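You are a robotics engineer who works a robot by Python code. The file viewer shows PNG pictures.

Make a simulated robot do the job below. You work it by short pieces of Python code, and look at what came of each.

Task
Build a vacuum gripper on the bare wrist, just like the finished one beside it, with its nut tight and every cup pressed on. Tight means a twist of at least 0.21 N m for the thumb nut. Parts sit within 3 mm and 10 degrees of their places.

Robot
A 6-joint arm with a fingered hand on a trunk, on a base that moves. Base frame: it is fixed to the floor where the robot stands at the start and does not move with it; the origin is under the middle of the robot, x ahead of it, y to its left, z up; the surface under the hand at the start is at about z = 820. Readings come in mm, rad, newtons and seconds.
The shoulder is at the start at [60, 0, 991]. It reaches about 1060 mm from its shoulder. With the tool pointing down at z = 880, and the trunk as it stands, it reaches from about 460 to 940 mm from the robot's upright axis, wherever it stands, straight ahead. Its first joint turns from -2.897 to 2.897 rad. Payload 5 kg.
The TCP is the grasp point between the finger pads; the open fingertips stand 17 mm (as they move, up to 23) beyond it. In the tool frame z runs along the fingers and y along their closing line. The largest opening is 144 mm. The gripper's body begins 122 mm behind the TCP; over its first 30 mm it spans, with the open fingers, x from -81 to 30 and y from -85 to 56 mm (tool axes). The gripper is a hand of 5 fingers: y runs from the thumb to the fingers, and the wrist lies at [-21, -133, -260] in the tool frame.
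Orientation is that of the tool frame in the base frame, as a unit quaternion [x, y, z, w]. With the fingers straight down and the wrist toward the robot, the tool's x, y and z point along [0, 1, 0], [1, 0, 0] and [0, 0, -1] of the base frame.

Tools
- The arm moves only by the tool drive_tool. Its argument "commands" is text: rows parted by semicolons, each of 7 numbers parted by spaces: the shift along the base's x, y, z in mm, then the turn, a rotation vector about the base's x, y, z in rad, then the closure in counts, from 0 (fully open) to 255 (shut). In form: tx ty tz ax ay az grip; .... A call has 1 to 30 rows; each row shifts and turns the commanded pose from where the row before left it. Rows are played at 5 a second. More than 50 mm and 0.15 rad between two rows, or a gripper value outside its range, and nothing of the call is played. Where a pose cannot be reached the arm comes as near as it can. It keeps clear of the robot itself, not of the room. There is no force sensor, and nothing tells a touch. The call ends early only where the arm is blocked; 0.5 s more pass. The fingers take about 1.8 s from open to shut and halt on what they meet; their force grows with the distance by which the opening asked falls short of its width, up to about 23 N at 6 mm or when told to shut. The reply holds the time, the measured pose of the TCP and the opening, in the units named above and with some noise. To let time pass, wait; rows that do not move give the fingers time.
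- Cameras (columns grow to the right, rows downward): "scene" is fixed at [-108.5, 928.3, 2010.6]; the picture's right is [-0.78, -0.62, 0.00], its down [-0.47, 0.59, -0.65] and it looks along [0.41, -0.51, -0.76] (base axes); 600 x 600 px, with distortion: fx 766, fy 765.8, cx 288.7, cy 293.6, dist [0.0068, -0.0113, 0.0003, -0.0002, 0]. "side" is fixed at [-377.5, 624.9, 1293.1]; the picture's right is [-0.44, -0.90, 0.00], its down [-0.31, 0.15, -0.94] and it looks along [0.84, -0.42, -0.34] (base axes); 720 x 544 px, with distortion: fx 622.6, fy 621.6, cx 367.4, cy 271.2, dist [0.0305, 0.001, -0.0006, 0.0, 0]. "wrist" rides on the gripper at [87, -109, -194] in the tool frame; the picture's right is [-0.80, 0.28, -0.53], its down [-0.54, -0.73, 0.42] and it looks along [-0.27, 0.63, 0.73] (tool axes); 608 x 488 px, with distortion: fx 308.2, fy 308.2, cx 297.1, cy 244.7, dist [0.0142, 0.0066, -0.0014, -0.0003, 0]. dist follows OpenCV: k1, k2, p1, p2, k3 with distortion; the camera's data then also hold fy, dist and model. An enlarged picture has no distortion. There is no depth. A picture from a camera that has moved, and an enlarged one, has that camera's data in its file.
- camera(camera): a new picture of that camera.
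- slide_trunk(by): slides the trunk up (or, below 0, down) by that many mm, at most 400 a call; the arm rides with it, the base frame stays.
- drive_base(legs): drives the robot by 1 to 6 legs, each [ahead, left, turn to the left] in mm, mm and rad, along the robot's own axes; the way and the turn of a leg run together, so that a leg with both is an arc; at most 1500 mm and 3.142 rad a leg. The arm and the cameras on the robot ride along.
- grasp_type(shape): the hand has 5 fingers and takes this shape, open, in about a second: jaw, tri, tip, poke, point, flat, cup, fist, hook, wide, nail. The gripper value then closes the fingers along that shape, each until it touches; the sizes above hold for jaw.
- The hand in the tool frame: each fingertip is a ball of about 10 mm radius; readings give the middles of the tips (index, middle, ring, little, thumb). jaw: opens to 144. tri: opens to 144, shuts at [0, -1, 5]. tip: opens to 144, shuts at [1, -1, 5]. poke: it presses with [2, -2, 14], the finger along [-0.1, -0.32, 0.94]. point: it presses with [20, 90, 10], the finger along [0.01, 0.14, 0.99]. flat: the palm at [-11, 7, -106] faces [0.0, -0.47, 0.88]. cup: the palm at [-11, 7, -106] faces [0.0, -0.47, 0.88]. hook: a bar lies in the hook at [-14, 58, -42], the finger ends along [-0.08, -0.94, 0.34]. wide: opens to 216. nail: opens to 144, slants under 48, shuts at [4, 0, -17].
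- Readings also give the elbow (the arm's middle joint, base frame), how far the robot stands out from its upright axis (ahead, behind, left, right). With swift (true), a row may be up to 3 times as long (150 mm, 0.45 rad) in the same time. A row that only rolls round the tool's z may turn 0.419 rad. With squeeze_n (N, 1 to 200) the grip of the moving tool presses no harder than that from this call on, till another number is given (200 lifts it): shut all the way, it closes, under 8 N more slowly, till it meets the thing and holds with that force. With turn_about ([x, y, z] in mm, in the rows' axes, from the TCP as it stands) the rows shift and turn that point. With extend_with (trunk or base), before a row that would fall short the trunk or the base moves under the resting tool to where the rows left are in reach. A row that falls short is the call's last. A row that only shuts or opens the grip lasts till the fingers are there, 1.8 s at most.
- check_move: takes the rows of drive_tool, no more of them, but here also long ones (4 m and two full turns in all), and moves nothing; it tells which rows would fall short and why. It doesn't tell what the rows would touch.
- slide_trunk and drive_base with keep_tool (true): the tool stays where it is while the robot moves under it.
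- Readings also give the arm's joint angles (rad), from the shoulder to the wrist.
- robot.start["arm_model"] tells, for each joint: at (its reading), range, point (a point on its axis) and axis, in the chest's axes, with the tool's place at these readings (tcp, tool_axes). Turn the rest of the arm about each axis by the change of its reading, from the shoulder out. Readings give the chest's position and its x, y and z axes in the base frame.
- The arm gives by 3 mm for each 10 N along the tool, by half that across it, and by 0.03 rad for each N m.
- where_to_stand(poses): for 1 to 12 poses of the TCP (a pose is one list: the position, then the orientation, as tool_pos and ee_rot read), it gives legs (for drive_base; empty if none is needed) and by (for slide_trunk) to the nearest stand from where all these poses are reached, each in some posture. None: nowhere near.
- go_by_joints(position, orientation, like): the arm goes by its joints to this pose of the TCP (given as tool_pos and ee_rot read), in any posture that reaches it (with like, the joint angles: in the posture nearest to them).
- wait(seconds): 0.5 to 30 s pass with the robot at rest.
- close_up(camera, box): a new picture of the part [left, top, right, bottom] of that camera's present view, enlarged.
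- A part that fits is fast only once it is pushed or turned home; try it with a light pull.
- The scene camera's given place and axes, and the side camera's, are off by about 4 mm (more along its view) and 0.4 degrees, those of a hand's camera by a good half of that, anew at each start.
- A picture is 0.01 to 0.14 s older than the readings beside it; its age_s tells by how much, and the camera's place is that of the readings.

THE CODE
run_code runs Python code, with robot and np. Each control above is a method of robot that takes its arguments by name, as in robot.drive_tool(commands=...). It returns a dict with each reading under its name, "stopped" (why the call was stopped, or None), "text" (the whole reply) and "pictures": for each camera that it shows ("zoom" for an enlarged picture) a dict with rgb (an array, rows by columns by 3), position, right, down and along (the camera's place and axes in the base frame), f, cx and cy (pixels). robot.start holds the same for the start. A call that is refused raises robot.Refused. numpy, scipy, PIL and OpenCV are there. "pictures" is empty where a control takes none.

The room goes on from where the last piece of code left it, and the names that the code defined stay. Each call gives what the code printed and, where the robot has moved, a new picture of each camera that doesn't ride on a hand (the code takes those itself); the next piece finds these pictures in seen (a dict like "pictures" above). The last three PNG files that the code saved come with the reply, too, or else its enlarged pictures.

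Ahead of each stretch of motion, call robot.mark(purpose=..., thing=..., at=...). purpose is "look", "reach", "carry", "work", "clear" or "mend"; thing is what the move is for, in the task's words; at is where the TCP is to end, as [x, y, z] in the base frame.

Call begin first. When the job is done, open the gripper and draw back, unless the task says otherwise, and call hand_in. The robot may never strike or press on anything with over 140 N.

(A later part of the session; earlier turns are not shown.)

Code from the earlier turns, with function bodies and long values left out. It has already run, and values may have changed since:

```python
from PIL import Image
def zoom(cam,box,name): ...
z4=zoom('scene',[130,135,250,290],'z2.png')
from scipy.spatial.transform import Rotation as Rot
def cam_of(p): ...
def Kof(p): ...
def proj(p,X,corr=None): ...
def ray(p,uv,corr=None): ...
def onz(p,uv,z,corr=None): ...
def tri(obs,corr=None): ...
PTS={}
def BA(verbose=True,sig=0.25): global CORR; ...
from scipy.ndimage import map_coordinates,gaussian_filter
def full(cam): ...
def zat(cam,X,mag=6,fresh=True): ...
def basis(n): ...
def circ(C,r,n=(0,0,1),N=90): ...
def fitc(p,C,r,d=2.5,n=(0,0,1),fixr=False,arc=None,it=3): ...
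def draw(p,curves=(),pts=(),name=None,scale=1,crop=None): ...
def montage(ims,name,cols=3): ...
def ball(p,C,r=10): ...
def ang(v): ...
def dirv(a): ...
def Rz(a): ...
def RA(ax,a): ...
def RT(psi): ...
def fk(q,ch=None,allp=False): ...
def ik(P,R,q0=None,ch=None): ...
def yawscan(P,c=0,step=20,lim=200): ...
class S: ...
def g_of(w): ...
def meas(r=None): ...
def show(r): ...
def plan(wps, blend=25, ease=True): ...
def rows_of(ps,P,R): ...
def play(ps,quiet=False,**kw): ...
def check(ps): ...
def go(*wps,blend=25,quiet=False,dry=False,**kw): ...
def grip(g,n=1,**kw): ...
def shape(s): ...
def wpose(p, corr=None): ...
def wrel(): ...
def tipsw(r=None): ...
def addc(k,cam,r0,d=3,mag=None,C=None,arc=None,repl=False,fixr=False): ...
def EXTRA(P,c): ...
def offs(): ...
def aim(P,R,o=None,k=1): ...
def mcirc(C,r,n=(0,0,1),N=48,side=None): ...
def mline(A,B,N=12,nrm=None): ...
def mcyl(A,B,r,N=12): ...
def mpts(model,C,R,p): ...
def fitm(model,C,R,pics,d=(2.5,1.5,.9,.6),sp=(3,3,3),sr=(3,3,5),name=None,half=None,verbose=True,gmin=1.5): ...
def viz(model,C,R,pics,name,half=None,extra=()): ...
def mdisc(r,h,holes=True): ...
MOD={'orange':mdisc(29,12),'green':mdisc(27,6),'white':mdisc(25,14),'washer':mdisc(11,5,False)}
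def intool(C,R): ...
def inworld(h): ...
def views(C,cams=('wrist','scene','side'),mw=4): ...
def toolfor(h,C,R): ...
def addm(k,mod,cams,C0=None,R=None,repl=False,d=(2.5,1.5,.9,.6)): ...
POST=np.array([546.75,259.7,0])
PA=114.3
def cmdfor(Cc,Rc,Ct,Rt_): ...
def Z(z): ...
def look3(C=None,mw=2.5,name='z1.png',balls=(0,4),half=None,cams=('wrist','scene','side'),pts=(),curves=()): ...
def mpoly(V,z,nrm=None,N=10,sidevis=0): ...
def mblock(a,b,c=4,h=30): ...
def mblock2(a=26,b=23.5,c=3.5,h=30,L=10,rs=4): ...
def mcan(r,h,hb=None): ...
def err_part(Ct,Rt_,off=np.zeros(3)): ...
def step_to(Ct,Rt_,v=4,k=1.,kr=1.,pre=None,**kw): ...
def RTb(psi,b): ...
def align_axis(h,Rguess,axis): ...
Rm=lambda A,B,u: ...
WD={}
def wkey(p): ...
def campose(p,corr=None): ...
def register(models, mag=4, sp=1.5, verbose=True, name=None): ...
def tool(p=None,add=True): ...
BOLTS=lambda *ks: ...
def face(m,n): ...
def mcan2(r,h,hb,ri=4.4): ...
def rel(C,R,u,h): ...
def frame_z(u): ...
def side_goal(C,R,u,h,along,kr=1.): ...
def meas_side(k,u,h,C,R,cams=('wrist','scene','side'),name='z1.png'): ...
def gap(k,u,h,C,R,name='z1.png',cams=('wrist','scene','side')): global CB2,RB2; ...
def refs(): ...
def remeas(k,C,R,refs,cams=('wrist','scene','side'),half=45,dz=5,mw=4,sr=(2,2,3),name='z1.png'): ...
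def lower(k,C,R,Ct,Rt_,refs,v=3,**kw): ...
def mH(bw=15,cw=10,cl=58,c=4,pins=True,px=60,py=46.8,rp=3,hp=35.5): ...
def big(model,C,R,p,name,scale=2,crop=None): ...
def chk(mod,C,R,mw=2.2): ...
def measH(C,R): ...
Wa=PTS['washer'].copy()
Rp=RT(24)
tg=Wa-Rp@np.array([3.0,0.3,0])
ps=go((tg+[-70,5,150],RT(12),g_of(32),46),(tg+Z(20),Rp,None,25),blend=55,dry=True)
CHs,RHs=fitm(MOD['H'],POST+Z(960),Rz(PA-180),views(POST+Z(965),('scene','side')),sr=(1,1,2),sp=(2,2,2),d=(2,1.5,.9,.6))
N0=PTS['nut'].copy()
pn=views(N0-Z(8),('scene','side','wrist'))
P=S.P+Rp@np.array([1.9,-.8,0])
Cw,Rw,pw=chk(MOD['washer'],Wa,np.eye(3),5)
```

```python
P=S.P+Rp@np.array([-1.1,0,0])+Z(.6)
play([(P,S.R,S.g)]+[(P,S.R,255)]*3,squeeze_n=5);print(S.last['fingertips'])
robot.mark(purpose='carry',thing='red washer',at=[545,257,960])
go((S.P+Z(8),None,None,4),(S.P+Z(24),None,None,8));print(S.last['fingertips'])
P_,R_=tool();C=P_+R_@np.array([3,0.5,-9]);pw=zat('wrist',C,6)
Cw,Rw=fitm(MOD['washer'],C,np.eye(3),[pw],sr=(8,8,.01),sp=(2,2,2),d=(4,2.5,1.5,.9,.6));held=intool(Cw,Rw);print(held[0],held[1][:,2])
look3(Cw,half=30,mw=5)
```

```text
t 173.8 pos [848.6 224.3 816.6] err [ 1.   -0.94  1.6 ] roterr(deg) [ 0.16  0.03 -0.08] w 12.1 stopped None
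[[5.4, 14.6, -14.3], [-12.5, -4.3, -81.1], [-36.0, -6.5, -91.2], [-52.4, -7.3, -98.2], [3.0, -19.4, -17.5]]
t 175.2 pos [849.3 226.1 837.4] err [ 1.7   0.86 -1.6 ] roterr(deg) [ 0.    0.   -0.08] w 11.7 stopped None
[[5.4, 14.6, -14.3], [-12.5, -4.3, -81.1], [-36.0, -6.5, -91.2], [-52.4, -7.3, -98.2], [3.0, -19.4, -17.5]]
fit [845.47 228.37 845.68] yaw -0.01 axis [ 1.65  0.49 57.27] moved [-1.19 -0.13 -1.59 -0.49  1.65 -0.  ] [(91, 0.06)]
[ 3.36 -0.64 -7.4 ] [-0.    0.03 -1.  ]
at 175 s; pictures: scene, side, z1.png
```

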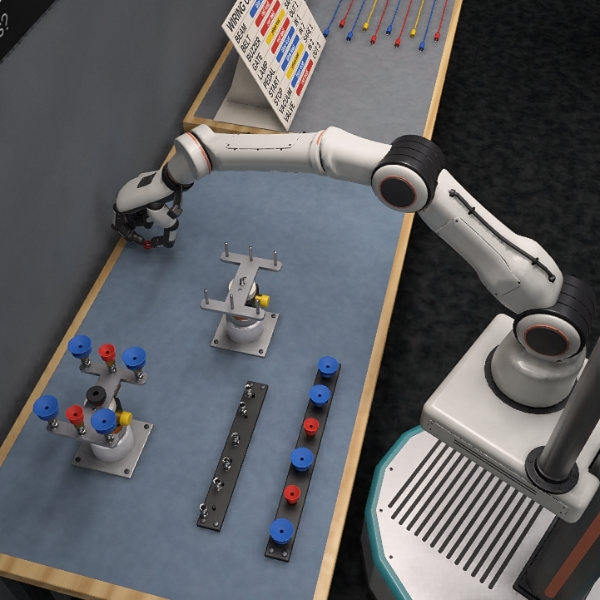

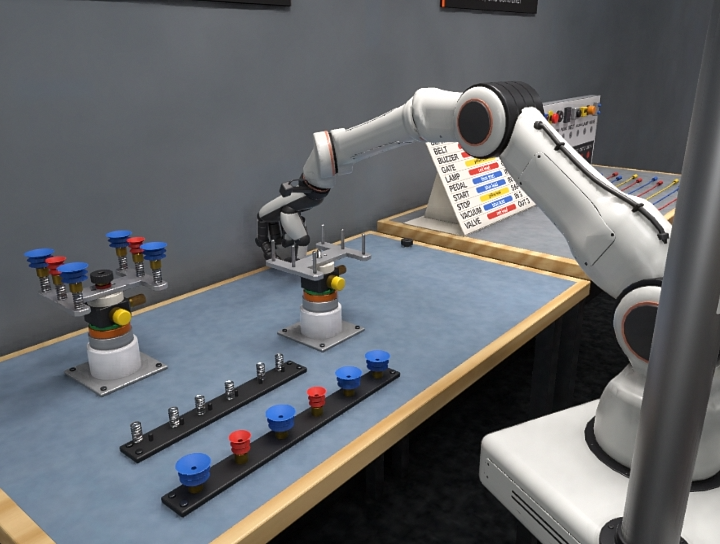

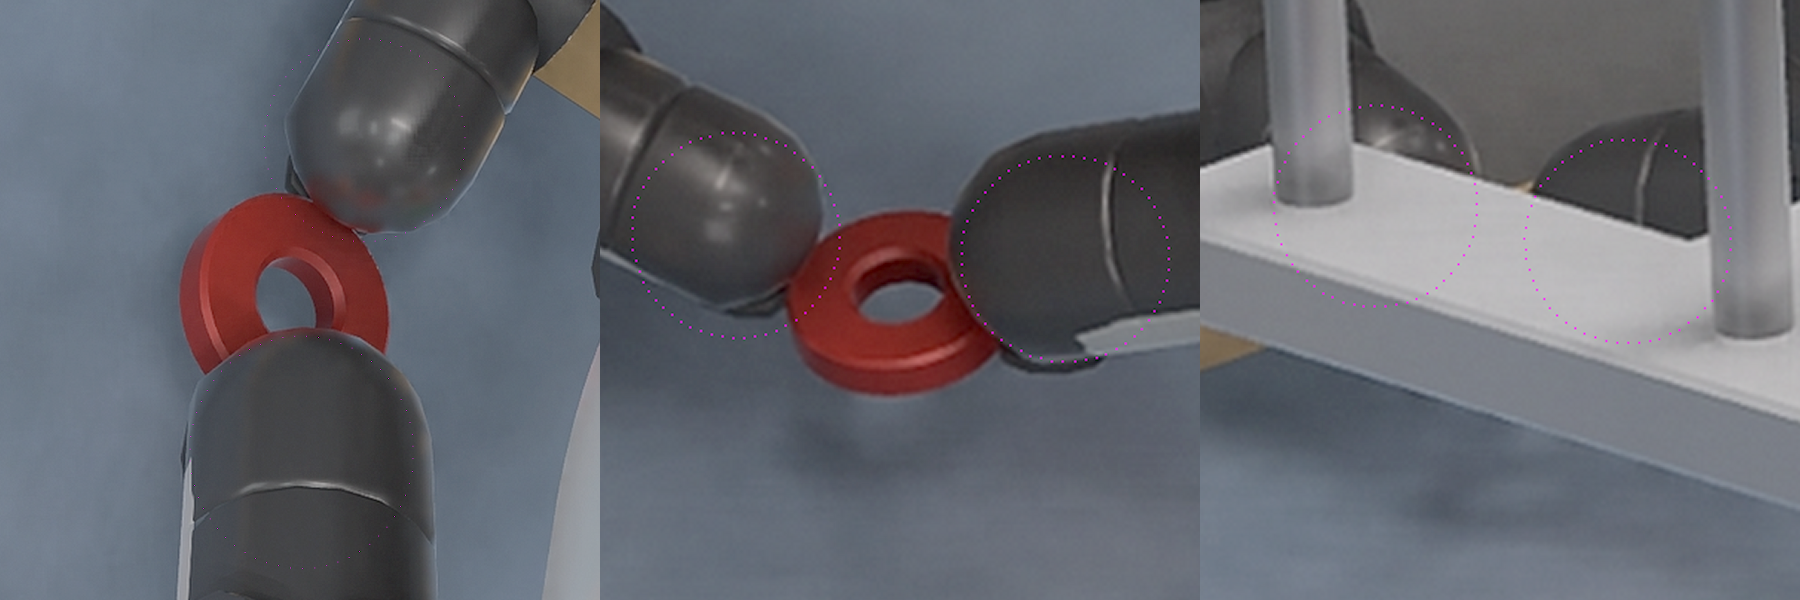

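```python
Rt=align_axis(held,RT(24.3),np.array([0,0,1.]))
P=POST+Z(973+5+8)-Rt@held[0]
go((S.P+[-40,5,120],None,None,35),(P+[45,-3,50],Rt,None,42),(P+Z(22),None,None,22),(P,None,None,10),blend=30)
print(S.last['fingertips'])
```

```text
t 178.4 pos [550.  255.8 976.2] err [ 1.1  -1.17 -2.42] roterr(deg) [-0.13  0.25 -0.06] w 11.6 stopped None
[[5.4, 14.6, -14.3], [-12.5, -4.3, -81.1], [-36.0, -6.5, -91.2], [-52.4, -7.3, -98.2], [3.0, -19.4, -17.5]]
at 178 s; pictures: scene, side
```

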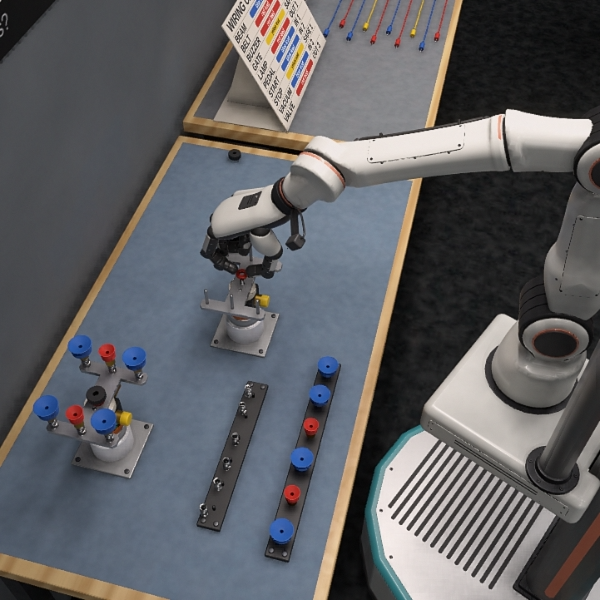

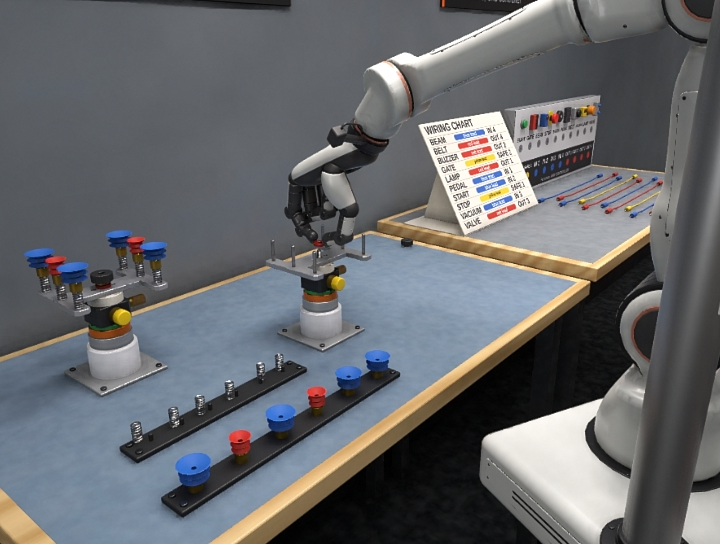

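```python
MOD['H']=mH(bw=16.7,hp=36,c=4.5)
def regH(verbose=True):
    p0=full('wrist');WD.pop(wkey(p0),None)
    p=zat('wrist',POST+Z(965),2.2,fresh=False)
    C2,R2=fitm(MOD['H'],CHs,RHs,[p],sp=(2,2,2),sr=(.15,.15,.15),d=(4,2.5,1.5,.9,.6),verbose=verbose)
    WD[wkey(p0)]=CHs-C2
regH()
C,R=inworld(held);pics=views(C,mw=6)
C,R=fitm(MOD['washer'],C,R,pics,sr=(4,4,.01),sp=(2,2,2),d=(2.5,1.5,.9,.6))
MOD['tip']=[mcirc([0,0,973],2.8,N=16),mcyl([0,0,961],[0,0,970.5],4,6)]
viz(MOD['washer'],C,R,pics,'z1.png',28,extra=[(MOD['tip'],POST,np.eye(3))]);print(C-POST)
```

```text
fit [547.21 260.85 958.27] yaw -65.03 axis [-0.21 -0.12 57.3 ] moved [ 0.72  1.11 -1.18  0.04 -0.05  0.11] [(294, 0.29)]
fit [546.74 257.25 985.85] yaw 0.39 axis [ 3.15 -2.66 57.15] moved [-0.11  0.05  0.89  2.88  2.82 -0.  ] [(90, 0.21), (108, 0.34), (120, 0.18)]
[ -0.01  -2.45 985.85]
at 178 s; pictures: z1.png
```

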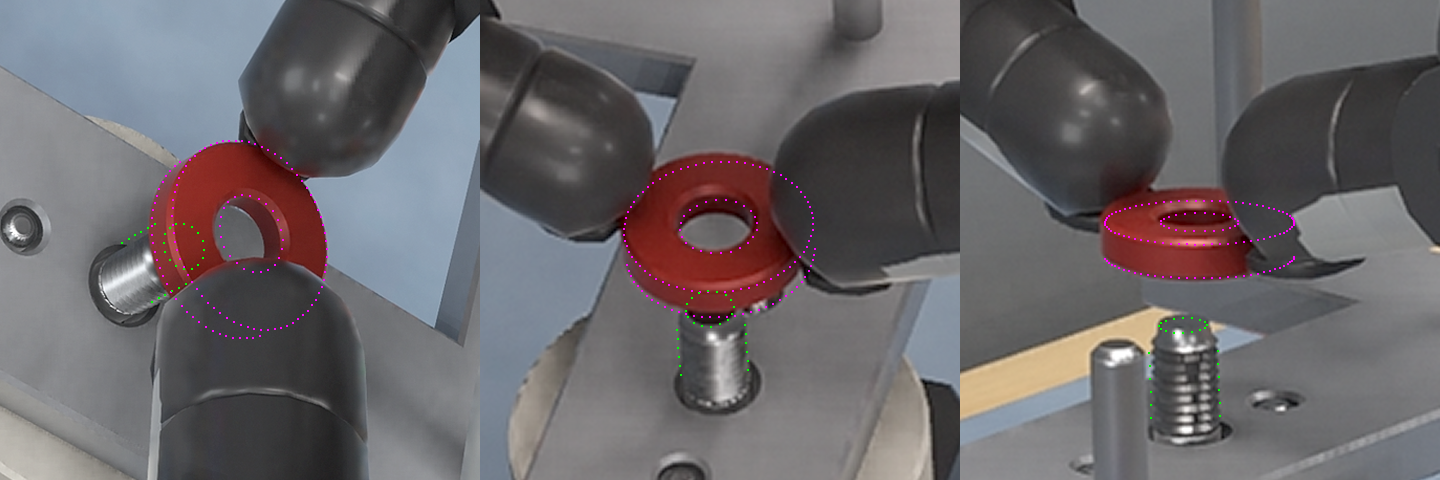

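```python
def score(model,C,R,pics):
    tot=0
    for p in pics:
        im=p.get('_g')
        if im is None:
            f=gaussian_filter(p['rgb'].astype(float)**.7*5,(1.1,1.1,0));im=p['_g']=(np.gradient(f,axis=1),np.gradient(f,axis=0))
        Pl,Tl=mpts(model,C,R,p);X=Pl@R.T+C;uv=proj(p,X);tg=proj(p,X+.05*Tl@R.T)-uv;tg/=np.linalg.norm(tg,axis=1)[:,None]+1e-12
        g=np.stack([-tg[:,1]*map_coordinates(im[0][...,c],[uv[:,1],uv[:,0]],order=1)+tg[:,0]*map_coordinates(im[1][...,c],[uv[:,1],uv[:,0]],order=1) for c in range(3)],1)
        tot+=np.sqrt(np.minimum(np.linalg.norm(g,axis=1),25)).sum()
    return tot
def multi(model,C,R,pics,n=14,dp=1.2,dr=5,seed=0,**kw):
    rg=np.random.default_rng(seed);out=[]
    kw.setdefault('d',(2,1.2,.8,.5))
    for i in range(n):
        C0=C+(rg.normal(size=3)*dp if i else 0);R0_=Rot.from_rotvec(np.radians(rg.normal(size=3)*[dr,dr,0]*(i>0))).as_matrix()@R
        C2,R2=fitm(model,C0,R0_,pics,verbose=False,**kw);out.append((score(model,C2,R2,pics),C2,R2))
    out.sort(key=lambda o:-o[0])
    for s,C2,R2 in out[:3]: print('  %.0f'%s,C2,R2[:,2]*57.3)
    return out[0][1],out[0][2]
C,R=multi(MOD['washer'],C+[0,0,.5],RA([1,1,0],-6),pics,sr=(8,8,.01),sp=(2,2,2))
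viz(MOD['washer'],C,R,pics,'z1.png',22,extra=[(MOD['tip'],POST,np.eye(3))]);print(C-POST)
```

```text
1090 [547.23 257.35 986.41] [-1.04 -1.53 57.27]
  1090 [547.24 257.35 986.4 ] [-1.04 -1.49 57.27]
  1089 [547.27 257.33 986.38] [-1.06 -1.6  57.27]
[  0.48  -2.35 986.41]
at 178 s; pictures: z1.png
```

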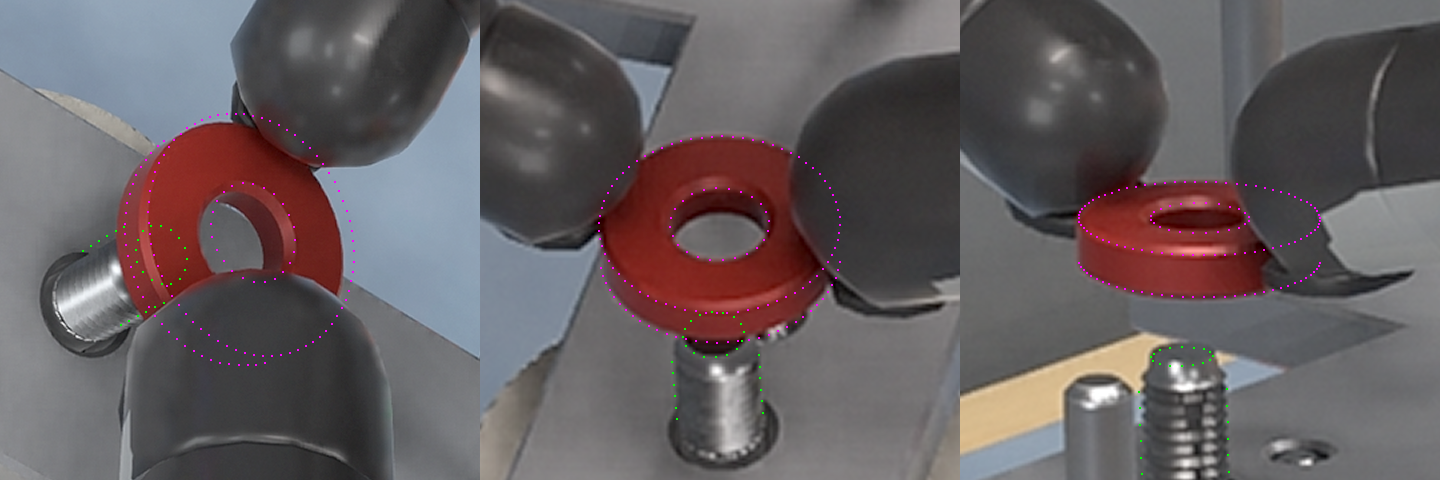

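```python
P1=S.P+[-.4,2.2,0]+Z(979.8-C[2])
go((P1+Z(2),None,None,2.5),(P1,None,None,2.5),blend=1)
C=POST+Z(979.8);pics=views(C,('scene','side'))
C,R=multi(MOD['washer'],C,R,pics,sr=(3,3,.01),sp=(2,2,2))
regH();pics.append(zat('wrist',C,6))
viz(MOD['washer'],C,R,pics,'z1.png',22,extra=[(MOD['tip'],POST,np.eye(3))]);print(C-POST)
```

```text
t 179.4 pos [548.3 258.1 971.8] err [-0.2  -1.07 -0.21] roterr(deg) [-0.09  0.1  -0.12] w 11.6 stopped None
  893 [545.9  259.64 980.93] [-0.42 -1.34 57.28]
  893 [545.98 259.63 980.89] [-0.75 -1.6  57.27]
  892 [545.95 259.61 980.87] [-1.2  -2.63 57.23]
fit [546.47 259.35 959.8 ] yaw -65.17 axis [-0.13 -0.11 57.3 ] moved [-0.02 -0.39  0.34  0.04  0.04 -0.03] [(283, 0.27)]
[ -0.85  -0.06 980.93]
at 179 s; pictures: scene, side, z1.png
```

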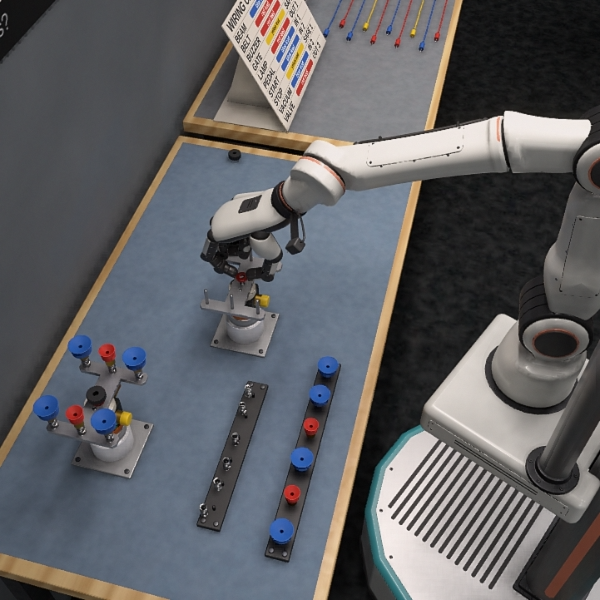

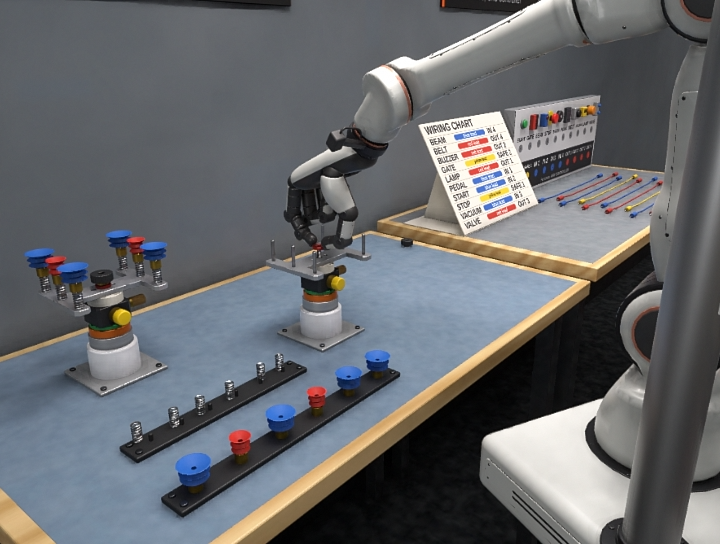

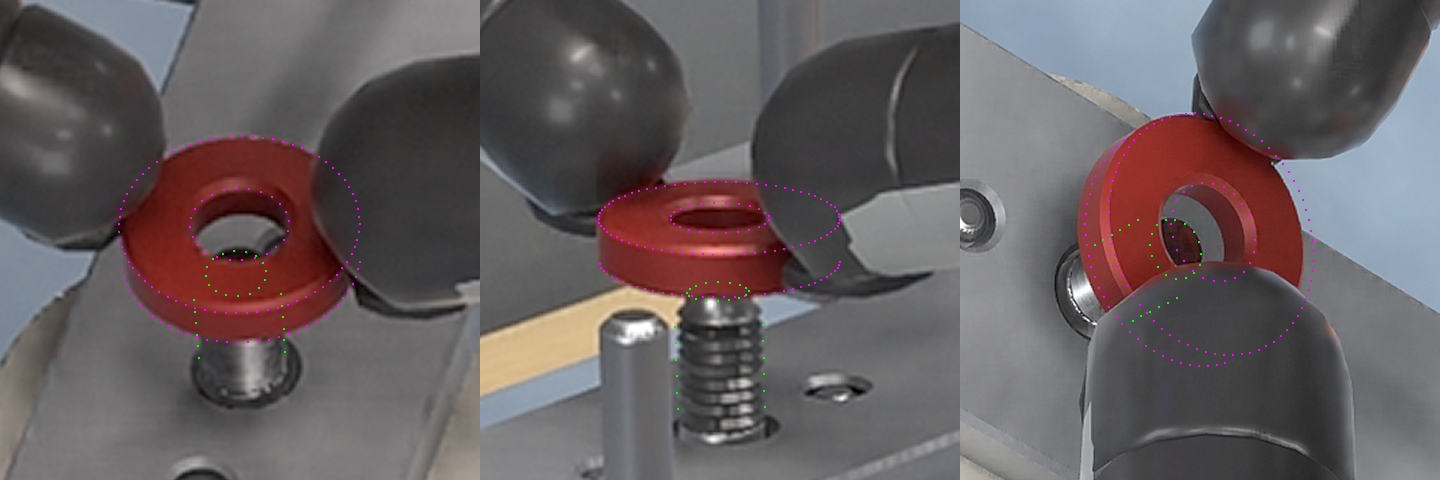

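```python
P1=S.P+[.8,.0,0];z0=C[2]
go((P1-Z(1),None,None,2),(P1-Z(z0-967.5),None,None,3),blend=1)
C,R=fitm(MOD['washer'],POST+Z(968),np.eye(3),views(POST+Z(968),('scene','side')),sr=(3,3,.01),sp=(2,2,2),name='z1.png',half=25)
if np.linalg.norm((C-POST)[:2])<1 and C[2]<971:
    robot.mark(purpose='clear',thing='red washer',at=[600,225,1040])
    play([(S.P,S.R,g_of(30))]*2)
    go((S.P+Z(55),None,None,20),([600,225,1042],RT(15),None,30),blend=20)
    C,R=fitm(MOD['washer'],POST+Z(964.6),np.eye(3),views(POST+Z(965),('scene','side')),sr=(3,3,.01),sp=(2,2,2),name='z2.png',half=25)
```

```text
t 180.9 pos [549.5 258.  960.1] err [ 0.2  -1.17  1.51] roterr(deg) [-0.09  0.1  -0.06] w 11.6 stopped None
fit [546.25 260.68 967.58] yaw 0.24 axis [-4.74  5.83 56.8 ] moved [-0.5   0.98 -0.42 -5.85 -4.76  0.  ] [(119, 0.13), (106, 0.23)]
at 181 s; pictures: scene, side, z1.png
```

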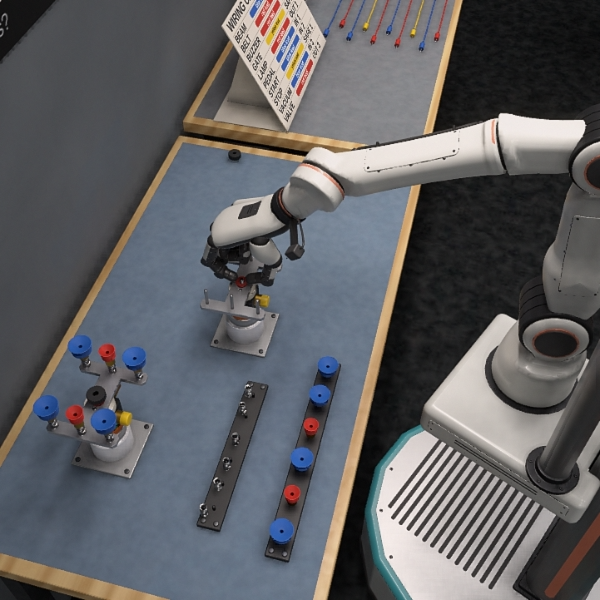

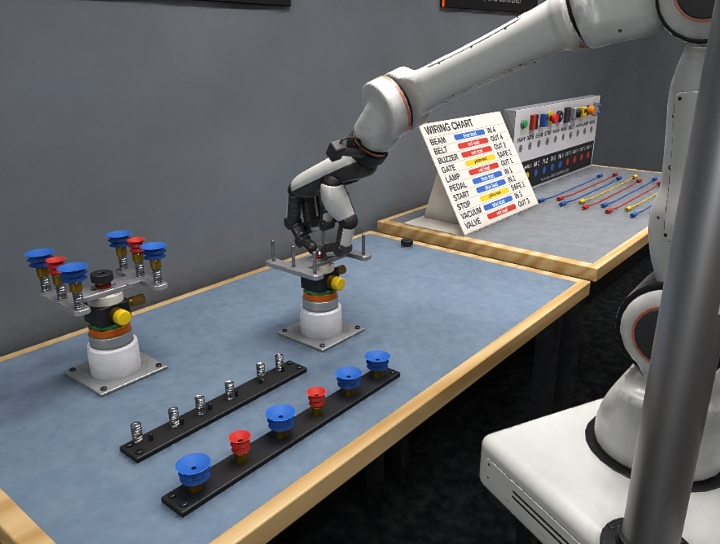

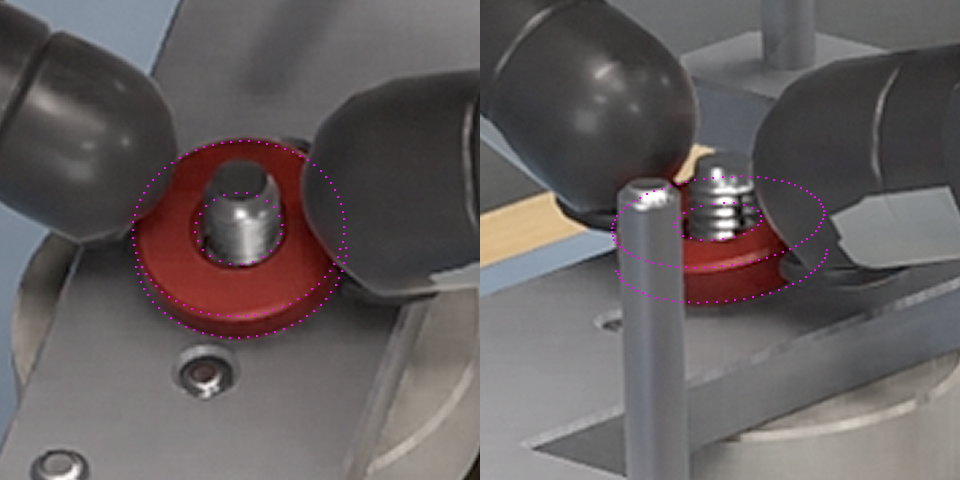

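```python
robot.mark(purpose='clear',thing='red washer',at=[600,225,1040])
play([(S.P,S.R,g_of(30))]*2)
go((S.P+Z(55),None,None,20),([600,225,1042],RT(15),None,30),blend=20)
C,R=fitm(MOD['washer'],POST+Z(964.6),np.eye(3),views(POST+Z(965),('scene','side')),sr=(3,3,.01),sp=(2,2,2),name='z2.png',half=25)
def mnut(r=14.7,hk=12,h=18,rc=9):
    return [mcirc([0,0,-.6],r,N=48),mcirc([0,0,-hk+.5],r,N=48,side=1),mcyl([0,0,-1],[0,0,-hk+1],r+.2,6),mcirc([0,0,-h+.3],rc,N=36,side=1),mcirc([0,0,-.4],4.4,N=24)]
pn=[z4,zat('side',N0,6)]
for r_ in(14.5,15,15.5):
    CN,RN=fitm(mnut(r_),N0+Z(.5),np.eye(3),pn,sr=(.01,.01,.01),sp=(2,2,2),d=(1.5,1,.6))
pm=views(PTS['mnut'],('scene','side'))
CM,RM_=fitm(mnut(15),PTS['mnut'],np.eye(3),pm,sr=(.01,.01,.01),sp=(2,2,2),d=(1.5,1,.6))
montage(viz(mnut(15),CN,RN,pn,None,22)+viz(mnut(15),CM,RM_,pm,None,22),'z1.png',4)
```

```text
t 182.7 pos [549.3 258.7 957.8] err [-0.   -0.47 -0.79] roterr(deg) [-0.09  0.1  -0.22] w 29.8 stopped None
t 184.4 pos [ 600.1  226.  1040.4] err [ 0.1  1.  -1.6] roterr(deg) [ 0.32  0.04 -0.21] w 29.7 stopped None
fit [546.38 259.97 965.13] yaw -0.00 axis [-1.   -0.38 57.29] moved [-0.37  0.27  0.53  0.38 -1.    0.  ] [(131, 0.13), (121, 0.1)]
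fit [ 912.42 -121.17  837.67] yaw -0.00 axis [-0.   0.  57.3] moved [ 0.37 -0.55 -1.3  -0.   -0.   -0.  ] [(125, 0.32), (122, 0.32)]
fit [ 912.67 -120.94  837.89] yaw 0.00 axis [-0.   0.  57.3] moved [ 0.62 -0.33 -1.08 -0.   -0.    0.  ] [(124, 0.14), (118, 0.16)]
fit [ 912.34 -120.81  838.05] yaw -0.00 axis [ 0.  -0.  57.3] moved [ 0.29 -0.19 -0.92  0.    0.   -0.  ] [(125, 0.35), (121, 0.3)]
fit [560.  594.5 982.7] yaw 0.00 axis [-0.  -0.  57.3] moved [ 0.53  0.35 -0.54  0.   -0.    0.  ] [(116, 0.13), (123, 0.12)]
at 184 s; pictures: scene, side, z2.png, z1.png
```

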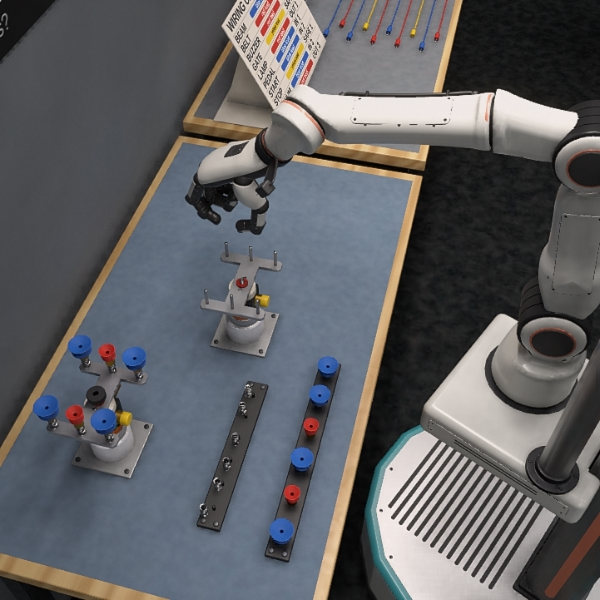

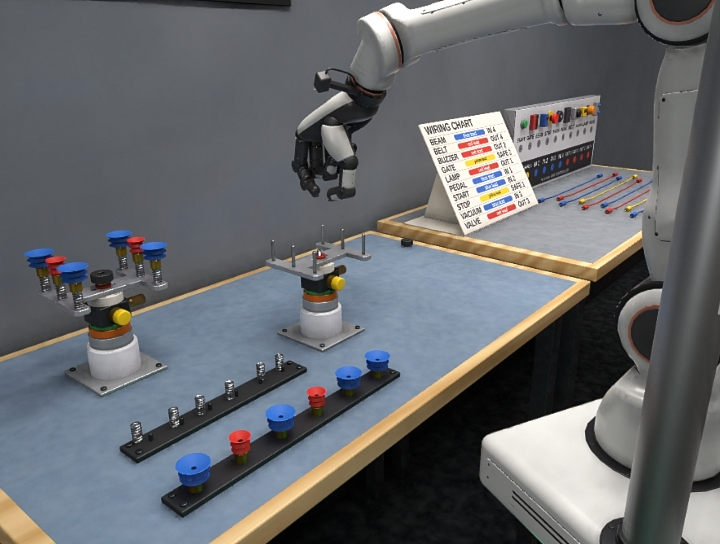

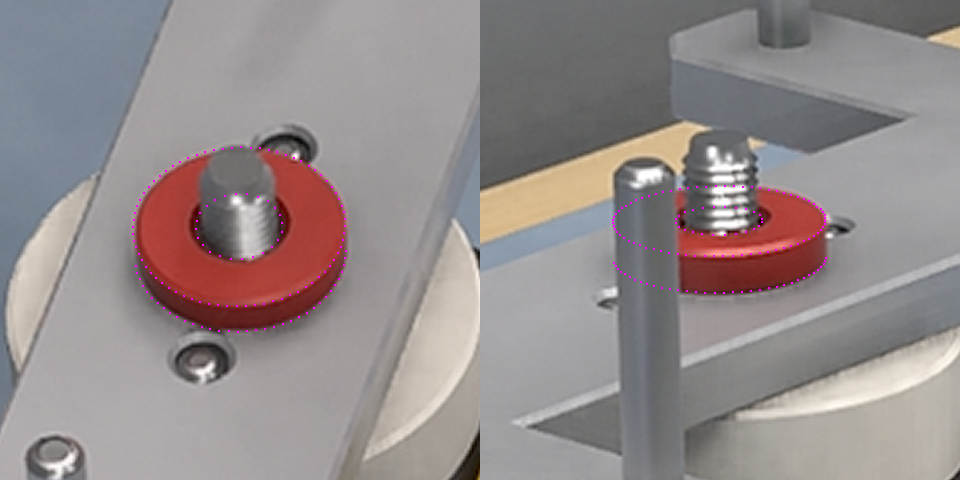

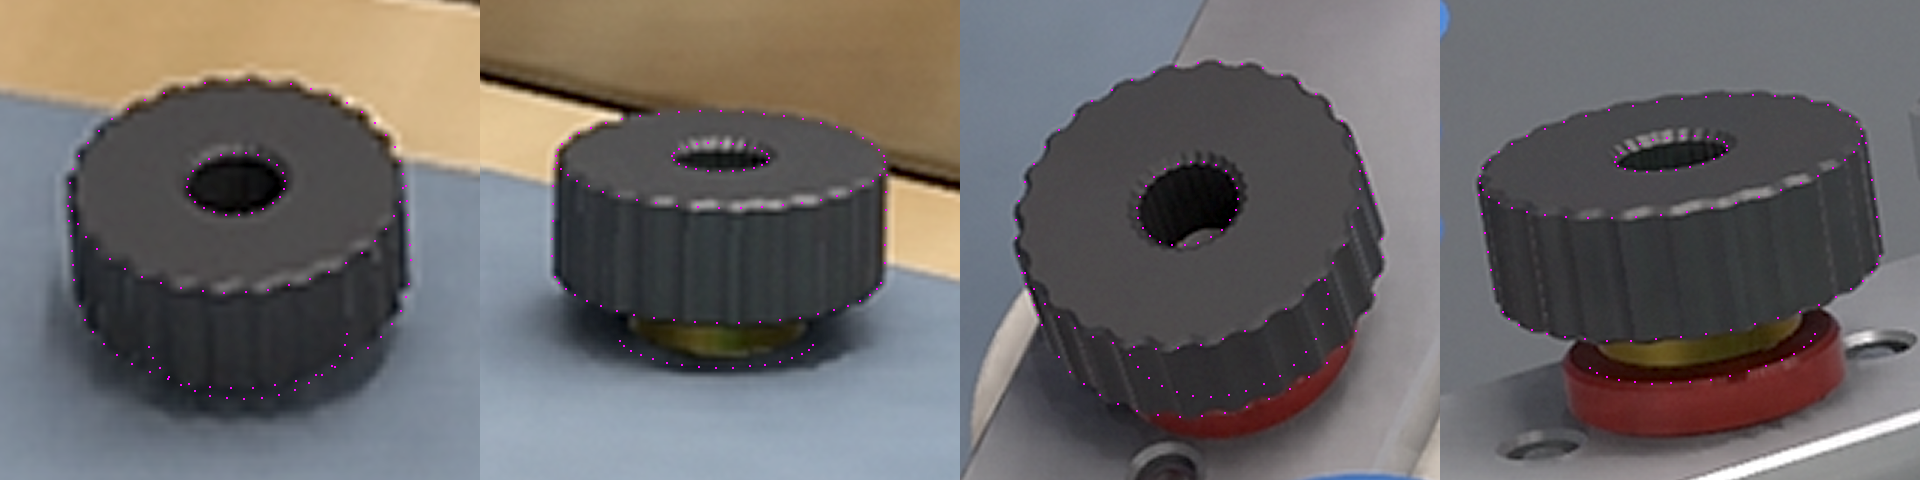

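```python
MOD['nut']=mnut(15,12,17,8)
CN,RN=fitm(MOD['nut'],CN,RN,pn,sr=(.01,.01,.01),sp=(2,2,2),d=(1.5,1,.6))
Rp=RT(0);tg=CN-Rp@np.array([-.3,1.5,0]);tg[2]=837.6
robot.mark(purpose='reach',thing='thumb nut',at=list(tg))
shape('tri')
ps=go((tg+[-70,75,130],RT(3),g_of(50),48),(tg+Z(28),Rp,None,28),blend=55,dry=True)
play(ps);print(S.last['fingertips'],S.last['joint angles'])
```

```text
fit [ 912.62 -120.91  837.94] yaw -0.00 axis [-0.  -0.  57.3] moved [ 0.29 -0.09 -0.11 -0.   -0.    0.  ] [(123, 0.14), (124, 0.13)]
t 185.3 pos [ 599.8  226.4 1040.9] err [-0.2  1.4 -1.1] roterr(deg) [ 0.02 -0.16 -0.21] w 129.6 stopped None
[[11.5, 78.0, 5.5], [-12.5, 71.9, 5.3], [-35.7, -10.5, -79.2], [-51.5, -11.9, -87.8], [1.4, -79.6, 2.6]]
{'n': 14, 'err': 0.0, 'jump': np.float64(0.13), 'margin': np.float64(0.68), 'q': array([ 0.2 ,  1.01,  0.  ,  0.71, -0.08,  0.92, -0.52])}
t 189.5 pos [ 912.1 -120.7  867.4] err [ 0.98 -0.09  1.8 ] roterr(deg) [-0.    0.16 -0.  ] w 50.1 stopped None
[[12.1, 33.7, 5.3], [-12.6, 35.4, 5.0], [-34.2, -10.2, -79.3], [-51.7, -10.6, -88.1], [0.5, -36.2, 3.1]] [0.195, 1.005, 0.0, 0.707, -0.08, 0.934, -0.518]
at 190 s; pictures: scene, side
```

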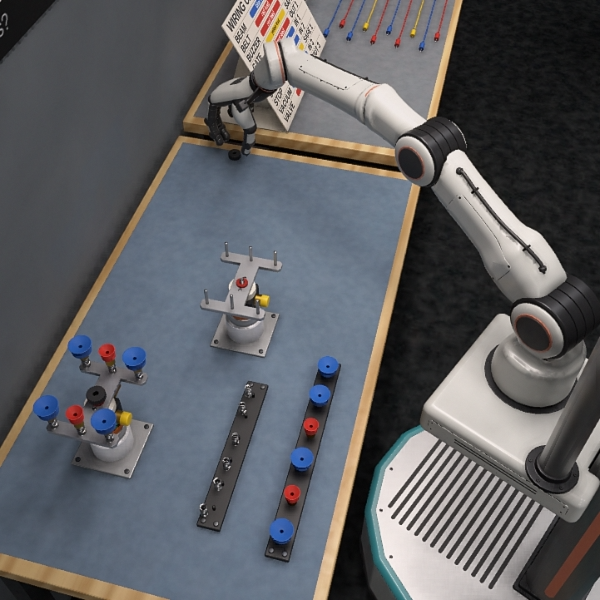

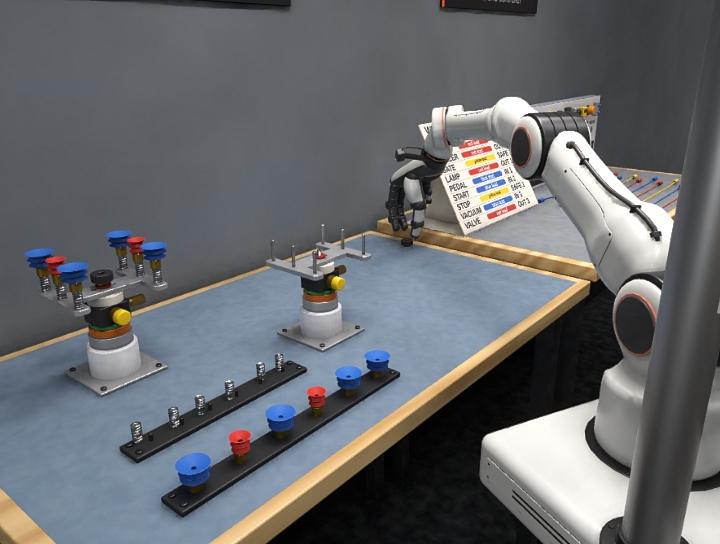

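```python
Cw,Rw,pw=chk(MOD['nut'],CN,np.eye(3),5)
WD[wkey(pw)]=CN-Cw
look3(CN+Z(10),half=50,mw=3,balls=(0,1,4))
```

```text
fit [ 911.45 -122.69  837.37] yaw 0.02 axis [ 0.01  0.   57.3 ] moved [-1.17 -1.78 -0.57 -0.    0.01  0.02] [(111, 0.14)]
true offset [1.57 0.34 1.59] reading [ 0.98 -0.09  1.8 ] in tool [-0.72  0.02 29.25] yaw in tool 89.92006457070708 [12.1, 33.7, 5.3] [0.5, -36.2, 3.1]
at 190 s; pictures: z1.png
```

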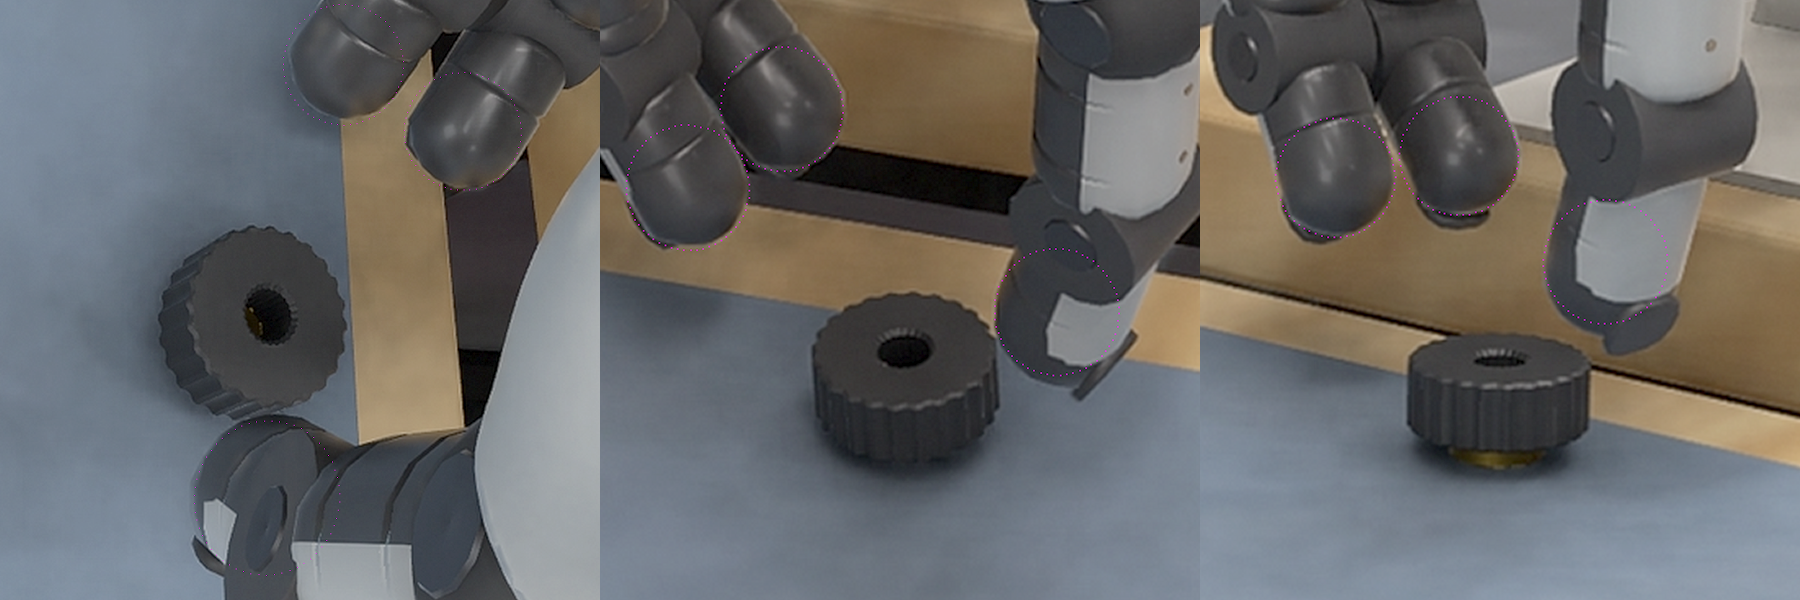

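```python
P=S.P+Rp@np.array([-.4,-1.2,0]);P[2]=836.8
go((P+Z(12),None,g_of(42),12),(P,None,None,7),blend=5)
grip(255,3,squeeze_n=9);print(S.last['fingertips'])
pics=views(CN,mw=5)
Cw,Rw=fitm(MOD['nut'],CN,RN,pics[:1],sr=(3,3,.01),sp=(2.5,2.5,2.5),d=(4,2.5,1.5,.9,.6));held=intool(Cw,Rw);print(held[0])
look3(CN-Z(5),half=40,mw=4,balls=())
```

```text
t 191.3 pos [ 911.4 -120.4  835.7] err [ 1.48  0.61 -1.1 ] roterr(deg) [ 0.08  0.24 -0.08] w 43.7 stopped None
t 192.4 pos [ 910.5 -121.   837.3] err [0.58 0.01 0.5 ] roterr(deg) [ 0.16  0.32 -0.  ] w 25.0 stopped None
[[11.3, 20.6, 6.2], [-13.1, 20.2, 4.8], [-35.2, -9.6, -78.0], [-52.5, -10.9, -87.2], [1.0, -25.7, 4.1]]
fit [ 909.04 -122.19  835.55] yaw 0.00 axis [ 0.07 -0.14 57.3 ] moved [-3.58 -1.28 -2.39  0.14  0.07  0.  ] [(111, 0.14)]
[-0.72  0.    1.17]
at 192 s; pictures: scene, side, z1.png
```

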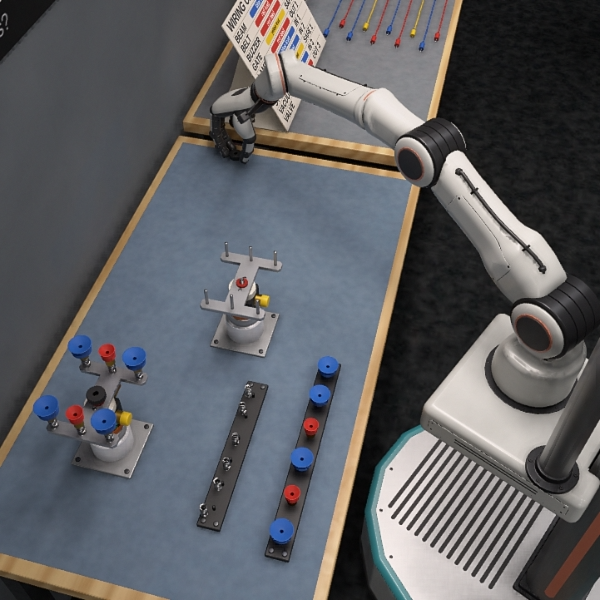

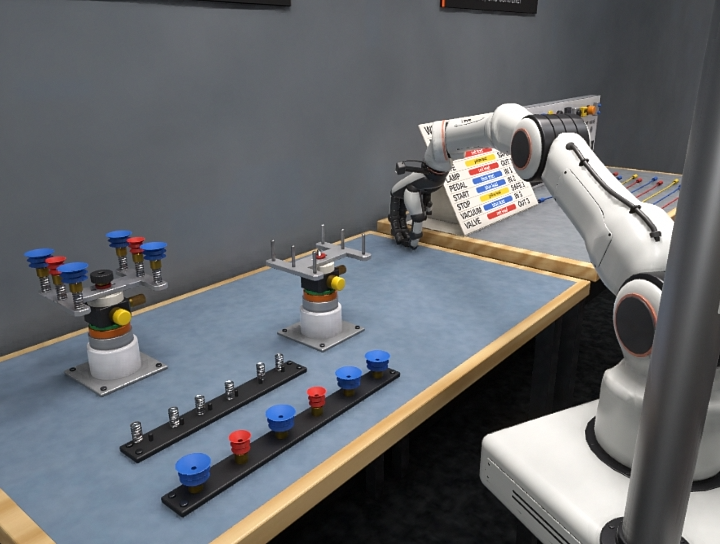

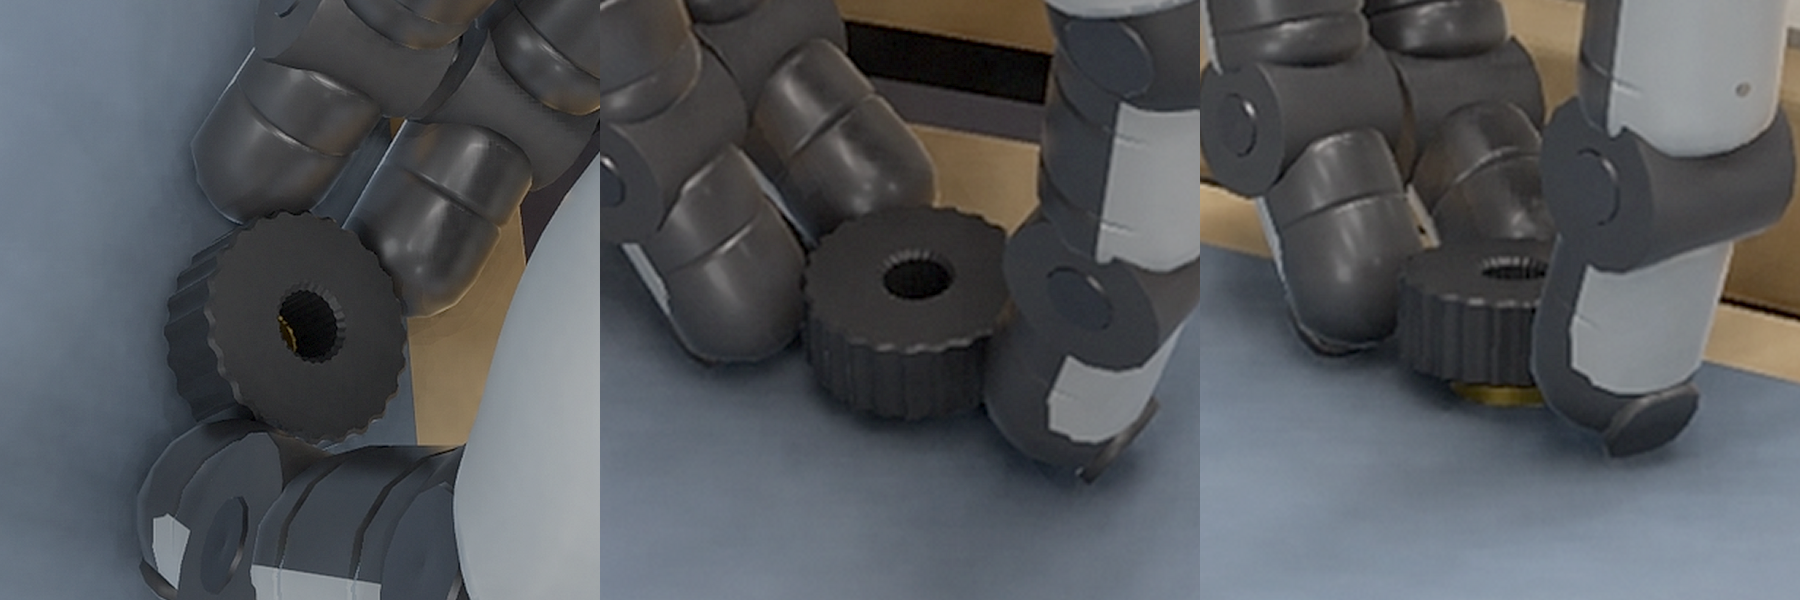

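```python
robot.mark(purpose='carry',thing='thumb nut',at=[547,260,990])
Rt=RT(70);P=POST+Z(973+17+7)-Rt@np.array([-.7,0,0.3])
ps=go((S.P+[-1,0,14],None,None,7),(S.P+[-50,45,120],RT(8),None,35),(P+[40,-45,55],RT(64),None,46),(P+Z(20),Rt,None,22),(P,None,None,10),blend=35,dry=True)
play(ps);print(S.last['fingertips'])
```

```text
{'n': 21, 'err': 0.0, 'jump': np.float64(0.12), 'margin': np.float64(0.73), 'q': array([-0.27,  0.1 ,  0.  ,  1.77,  0.33,  1.14, -1.55])}
t 197.1 pos [547.8 262.6 996.2] err [ 1.71  2.66 -1.1 ] roterr(deg) [-0.05  0.36 -0.51] w 22.0 stopped None
[[11.3, 17.6, 4.6], [-11.7, 18.0, 5.2], [-35.1, -7.7, -92.8], [-52.0, -6.7, -99.6], [0.8, -24.1, 4.6]]
at 197 s; pictures: scene, side
```

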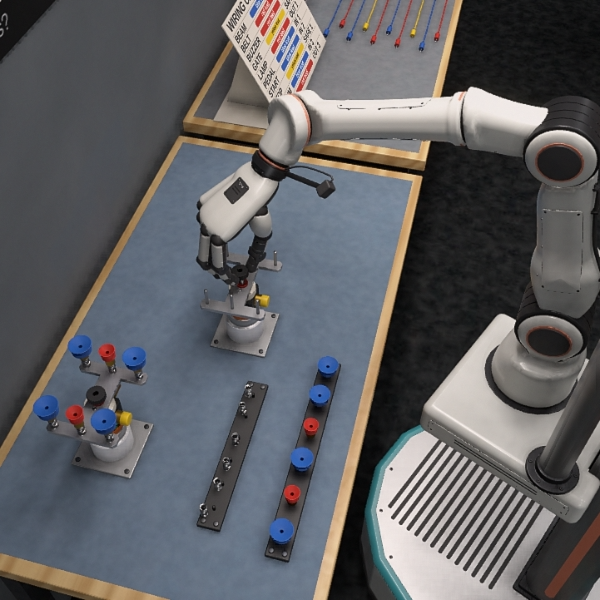

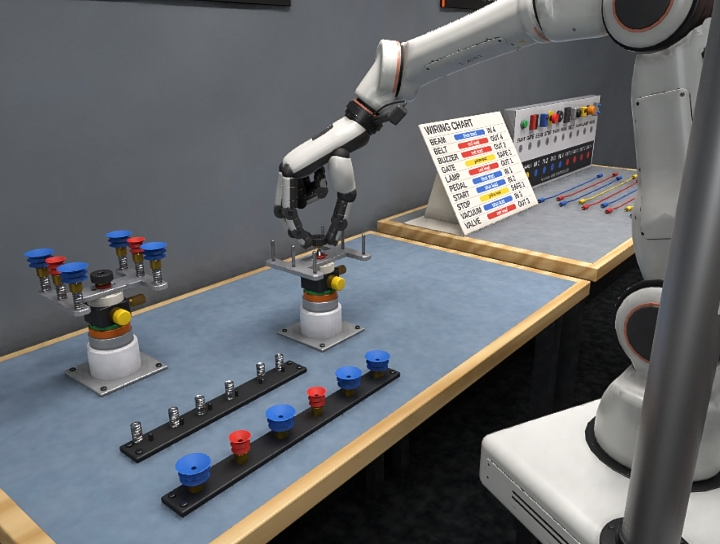

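```python
regH()
C,R=inworld(held);pics=views(C-Z(6),mw=5)
C,R=multi(MOD['nut'],C,R,pics,n=10,dr=2,sr=(3,3,.01),sp=(2,2,2))
viz(MOD['nut'],C,R,pics,'z1.png',30,extra=[(MOD['tip'],POST,np.eye(3))]);print(C-POST,intool(C,R)[0])
p=zat('side',POST+Z(1000),5);Image.fromarray(p['rgb']).save('z2.png')
```

```text
fit [543.31 259.91 959.35] yaw -65.15 axis [-0.14 -0.06 57.3 ] moved [-3.18  0.17 -0.1  -0.02  0.02 -0.01] [(300, 0.21)]
  978 [548.73 261.07 995.91] [-0.54 -1.12 57.29]
  978 [548.61 260.9  995.95] [-0.58  0.33 57.3 ]
  975 [548.61 260.87 995.93] [-0.54  0.03 57.3 ]
[  1.98   1.37 995.91] [-0.12 -0.23  0.06]
at 197 s; pictures: z1.png, z2.png
```

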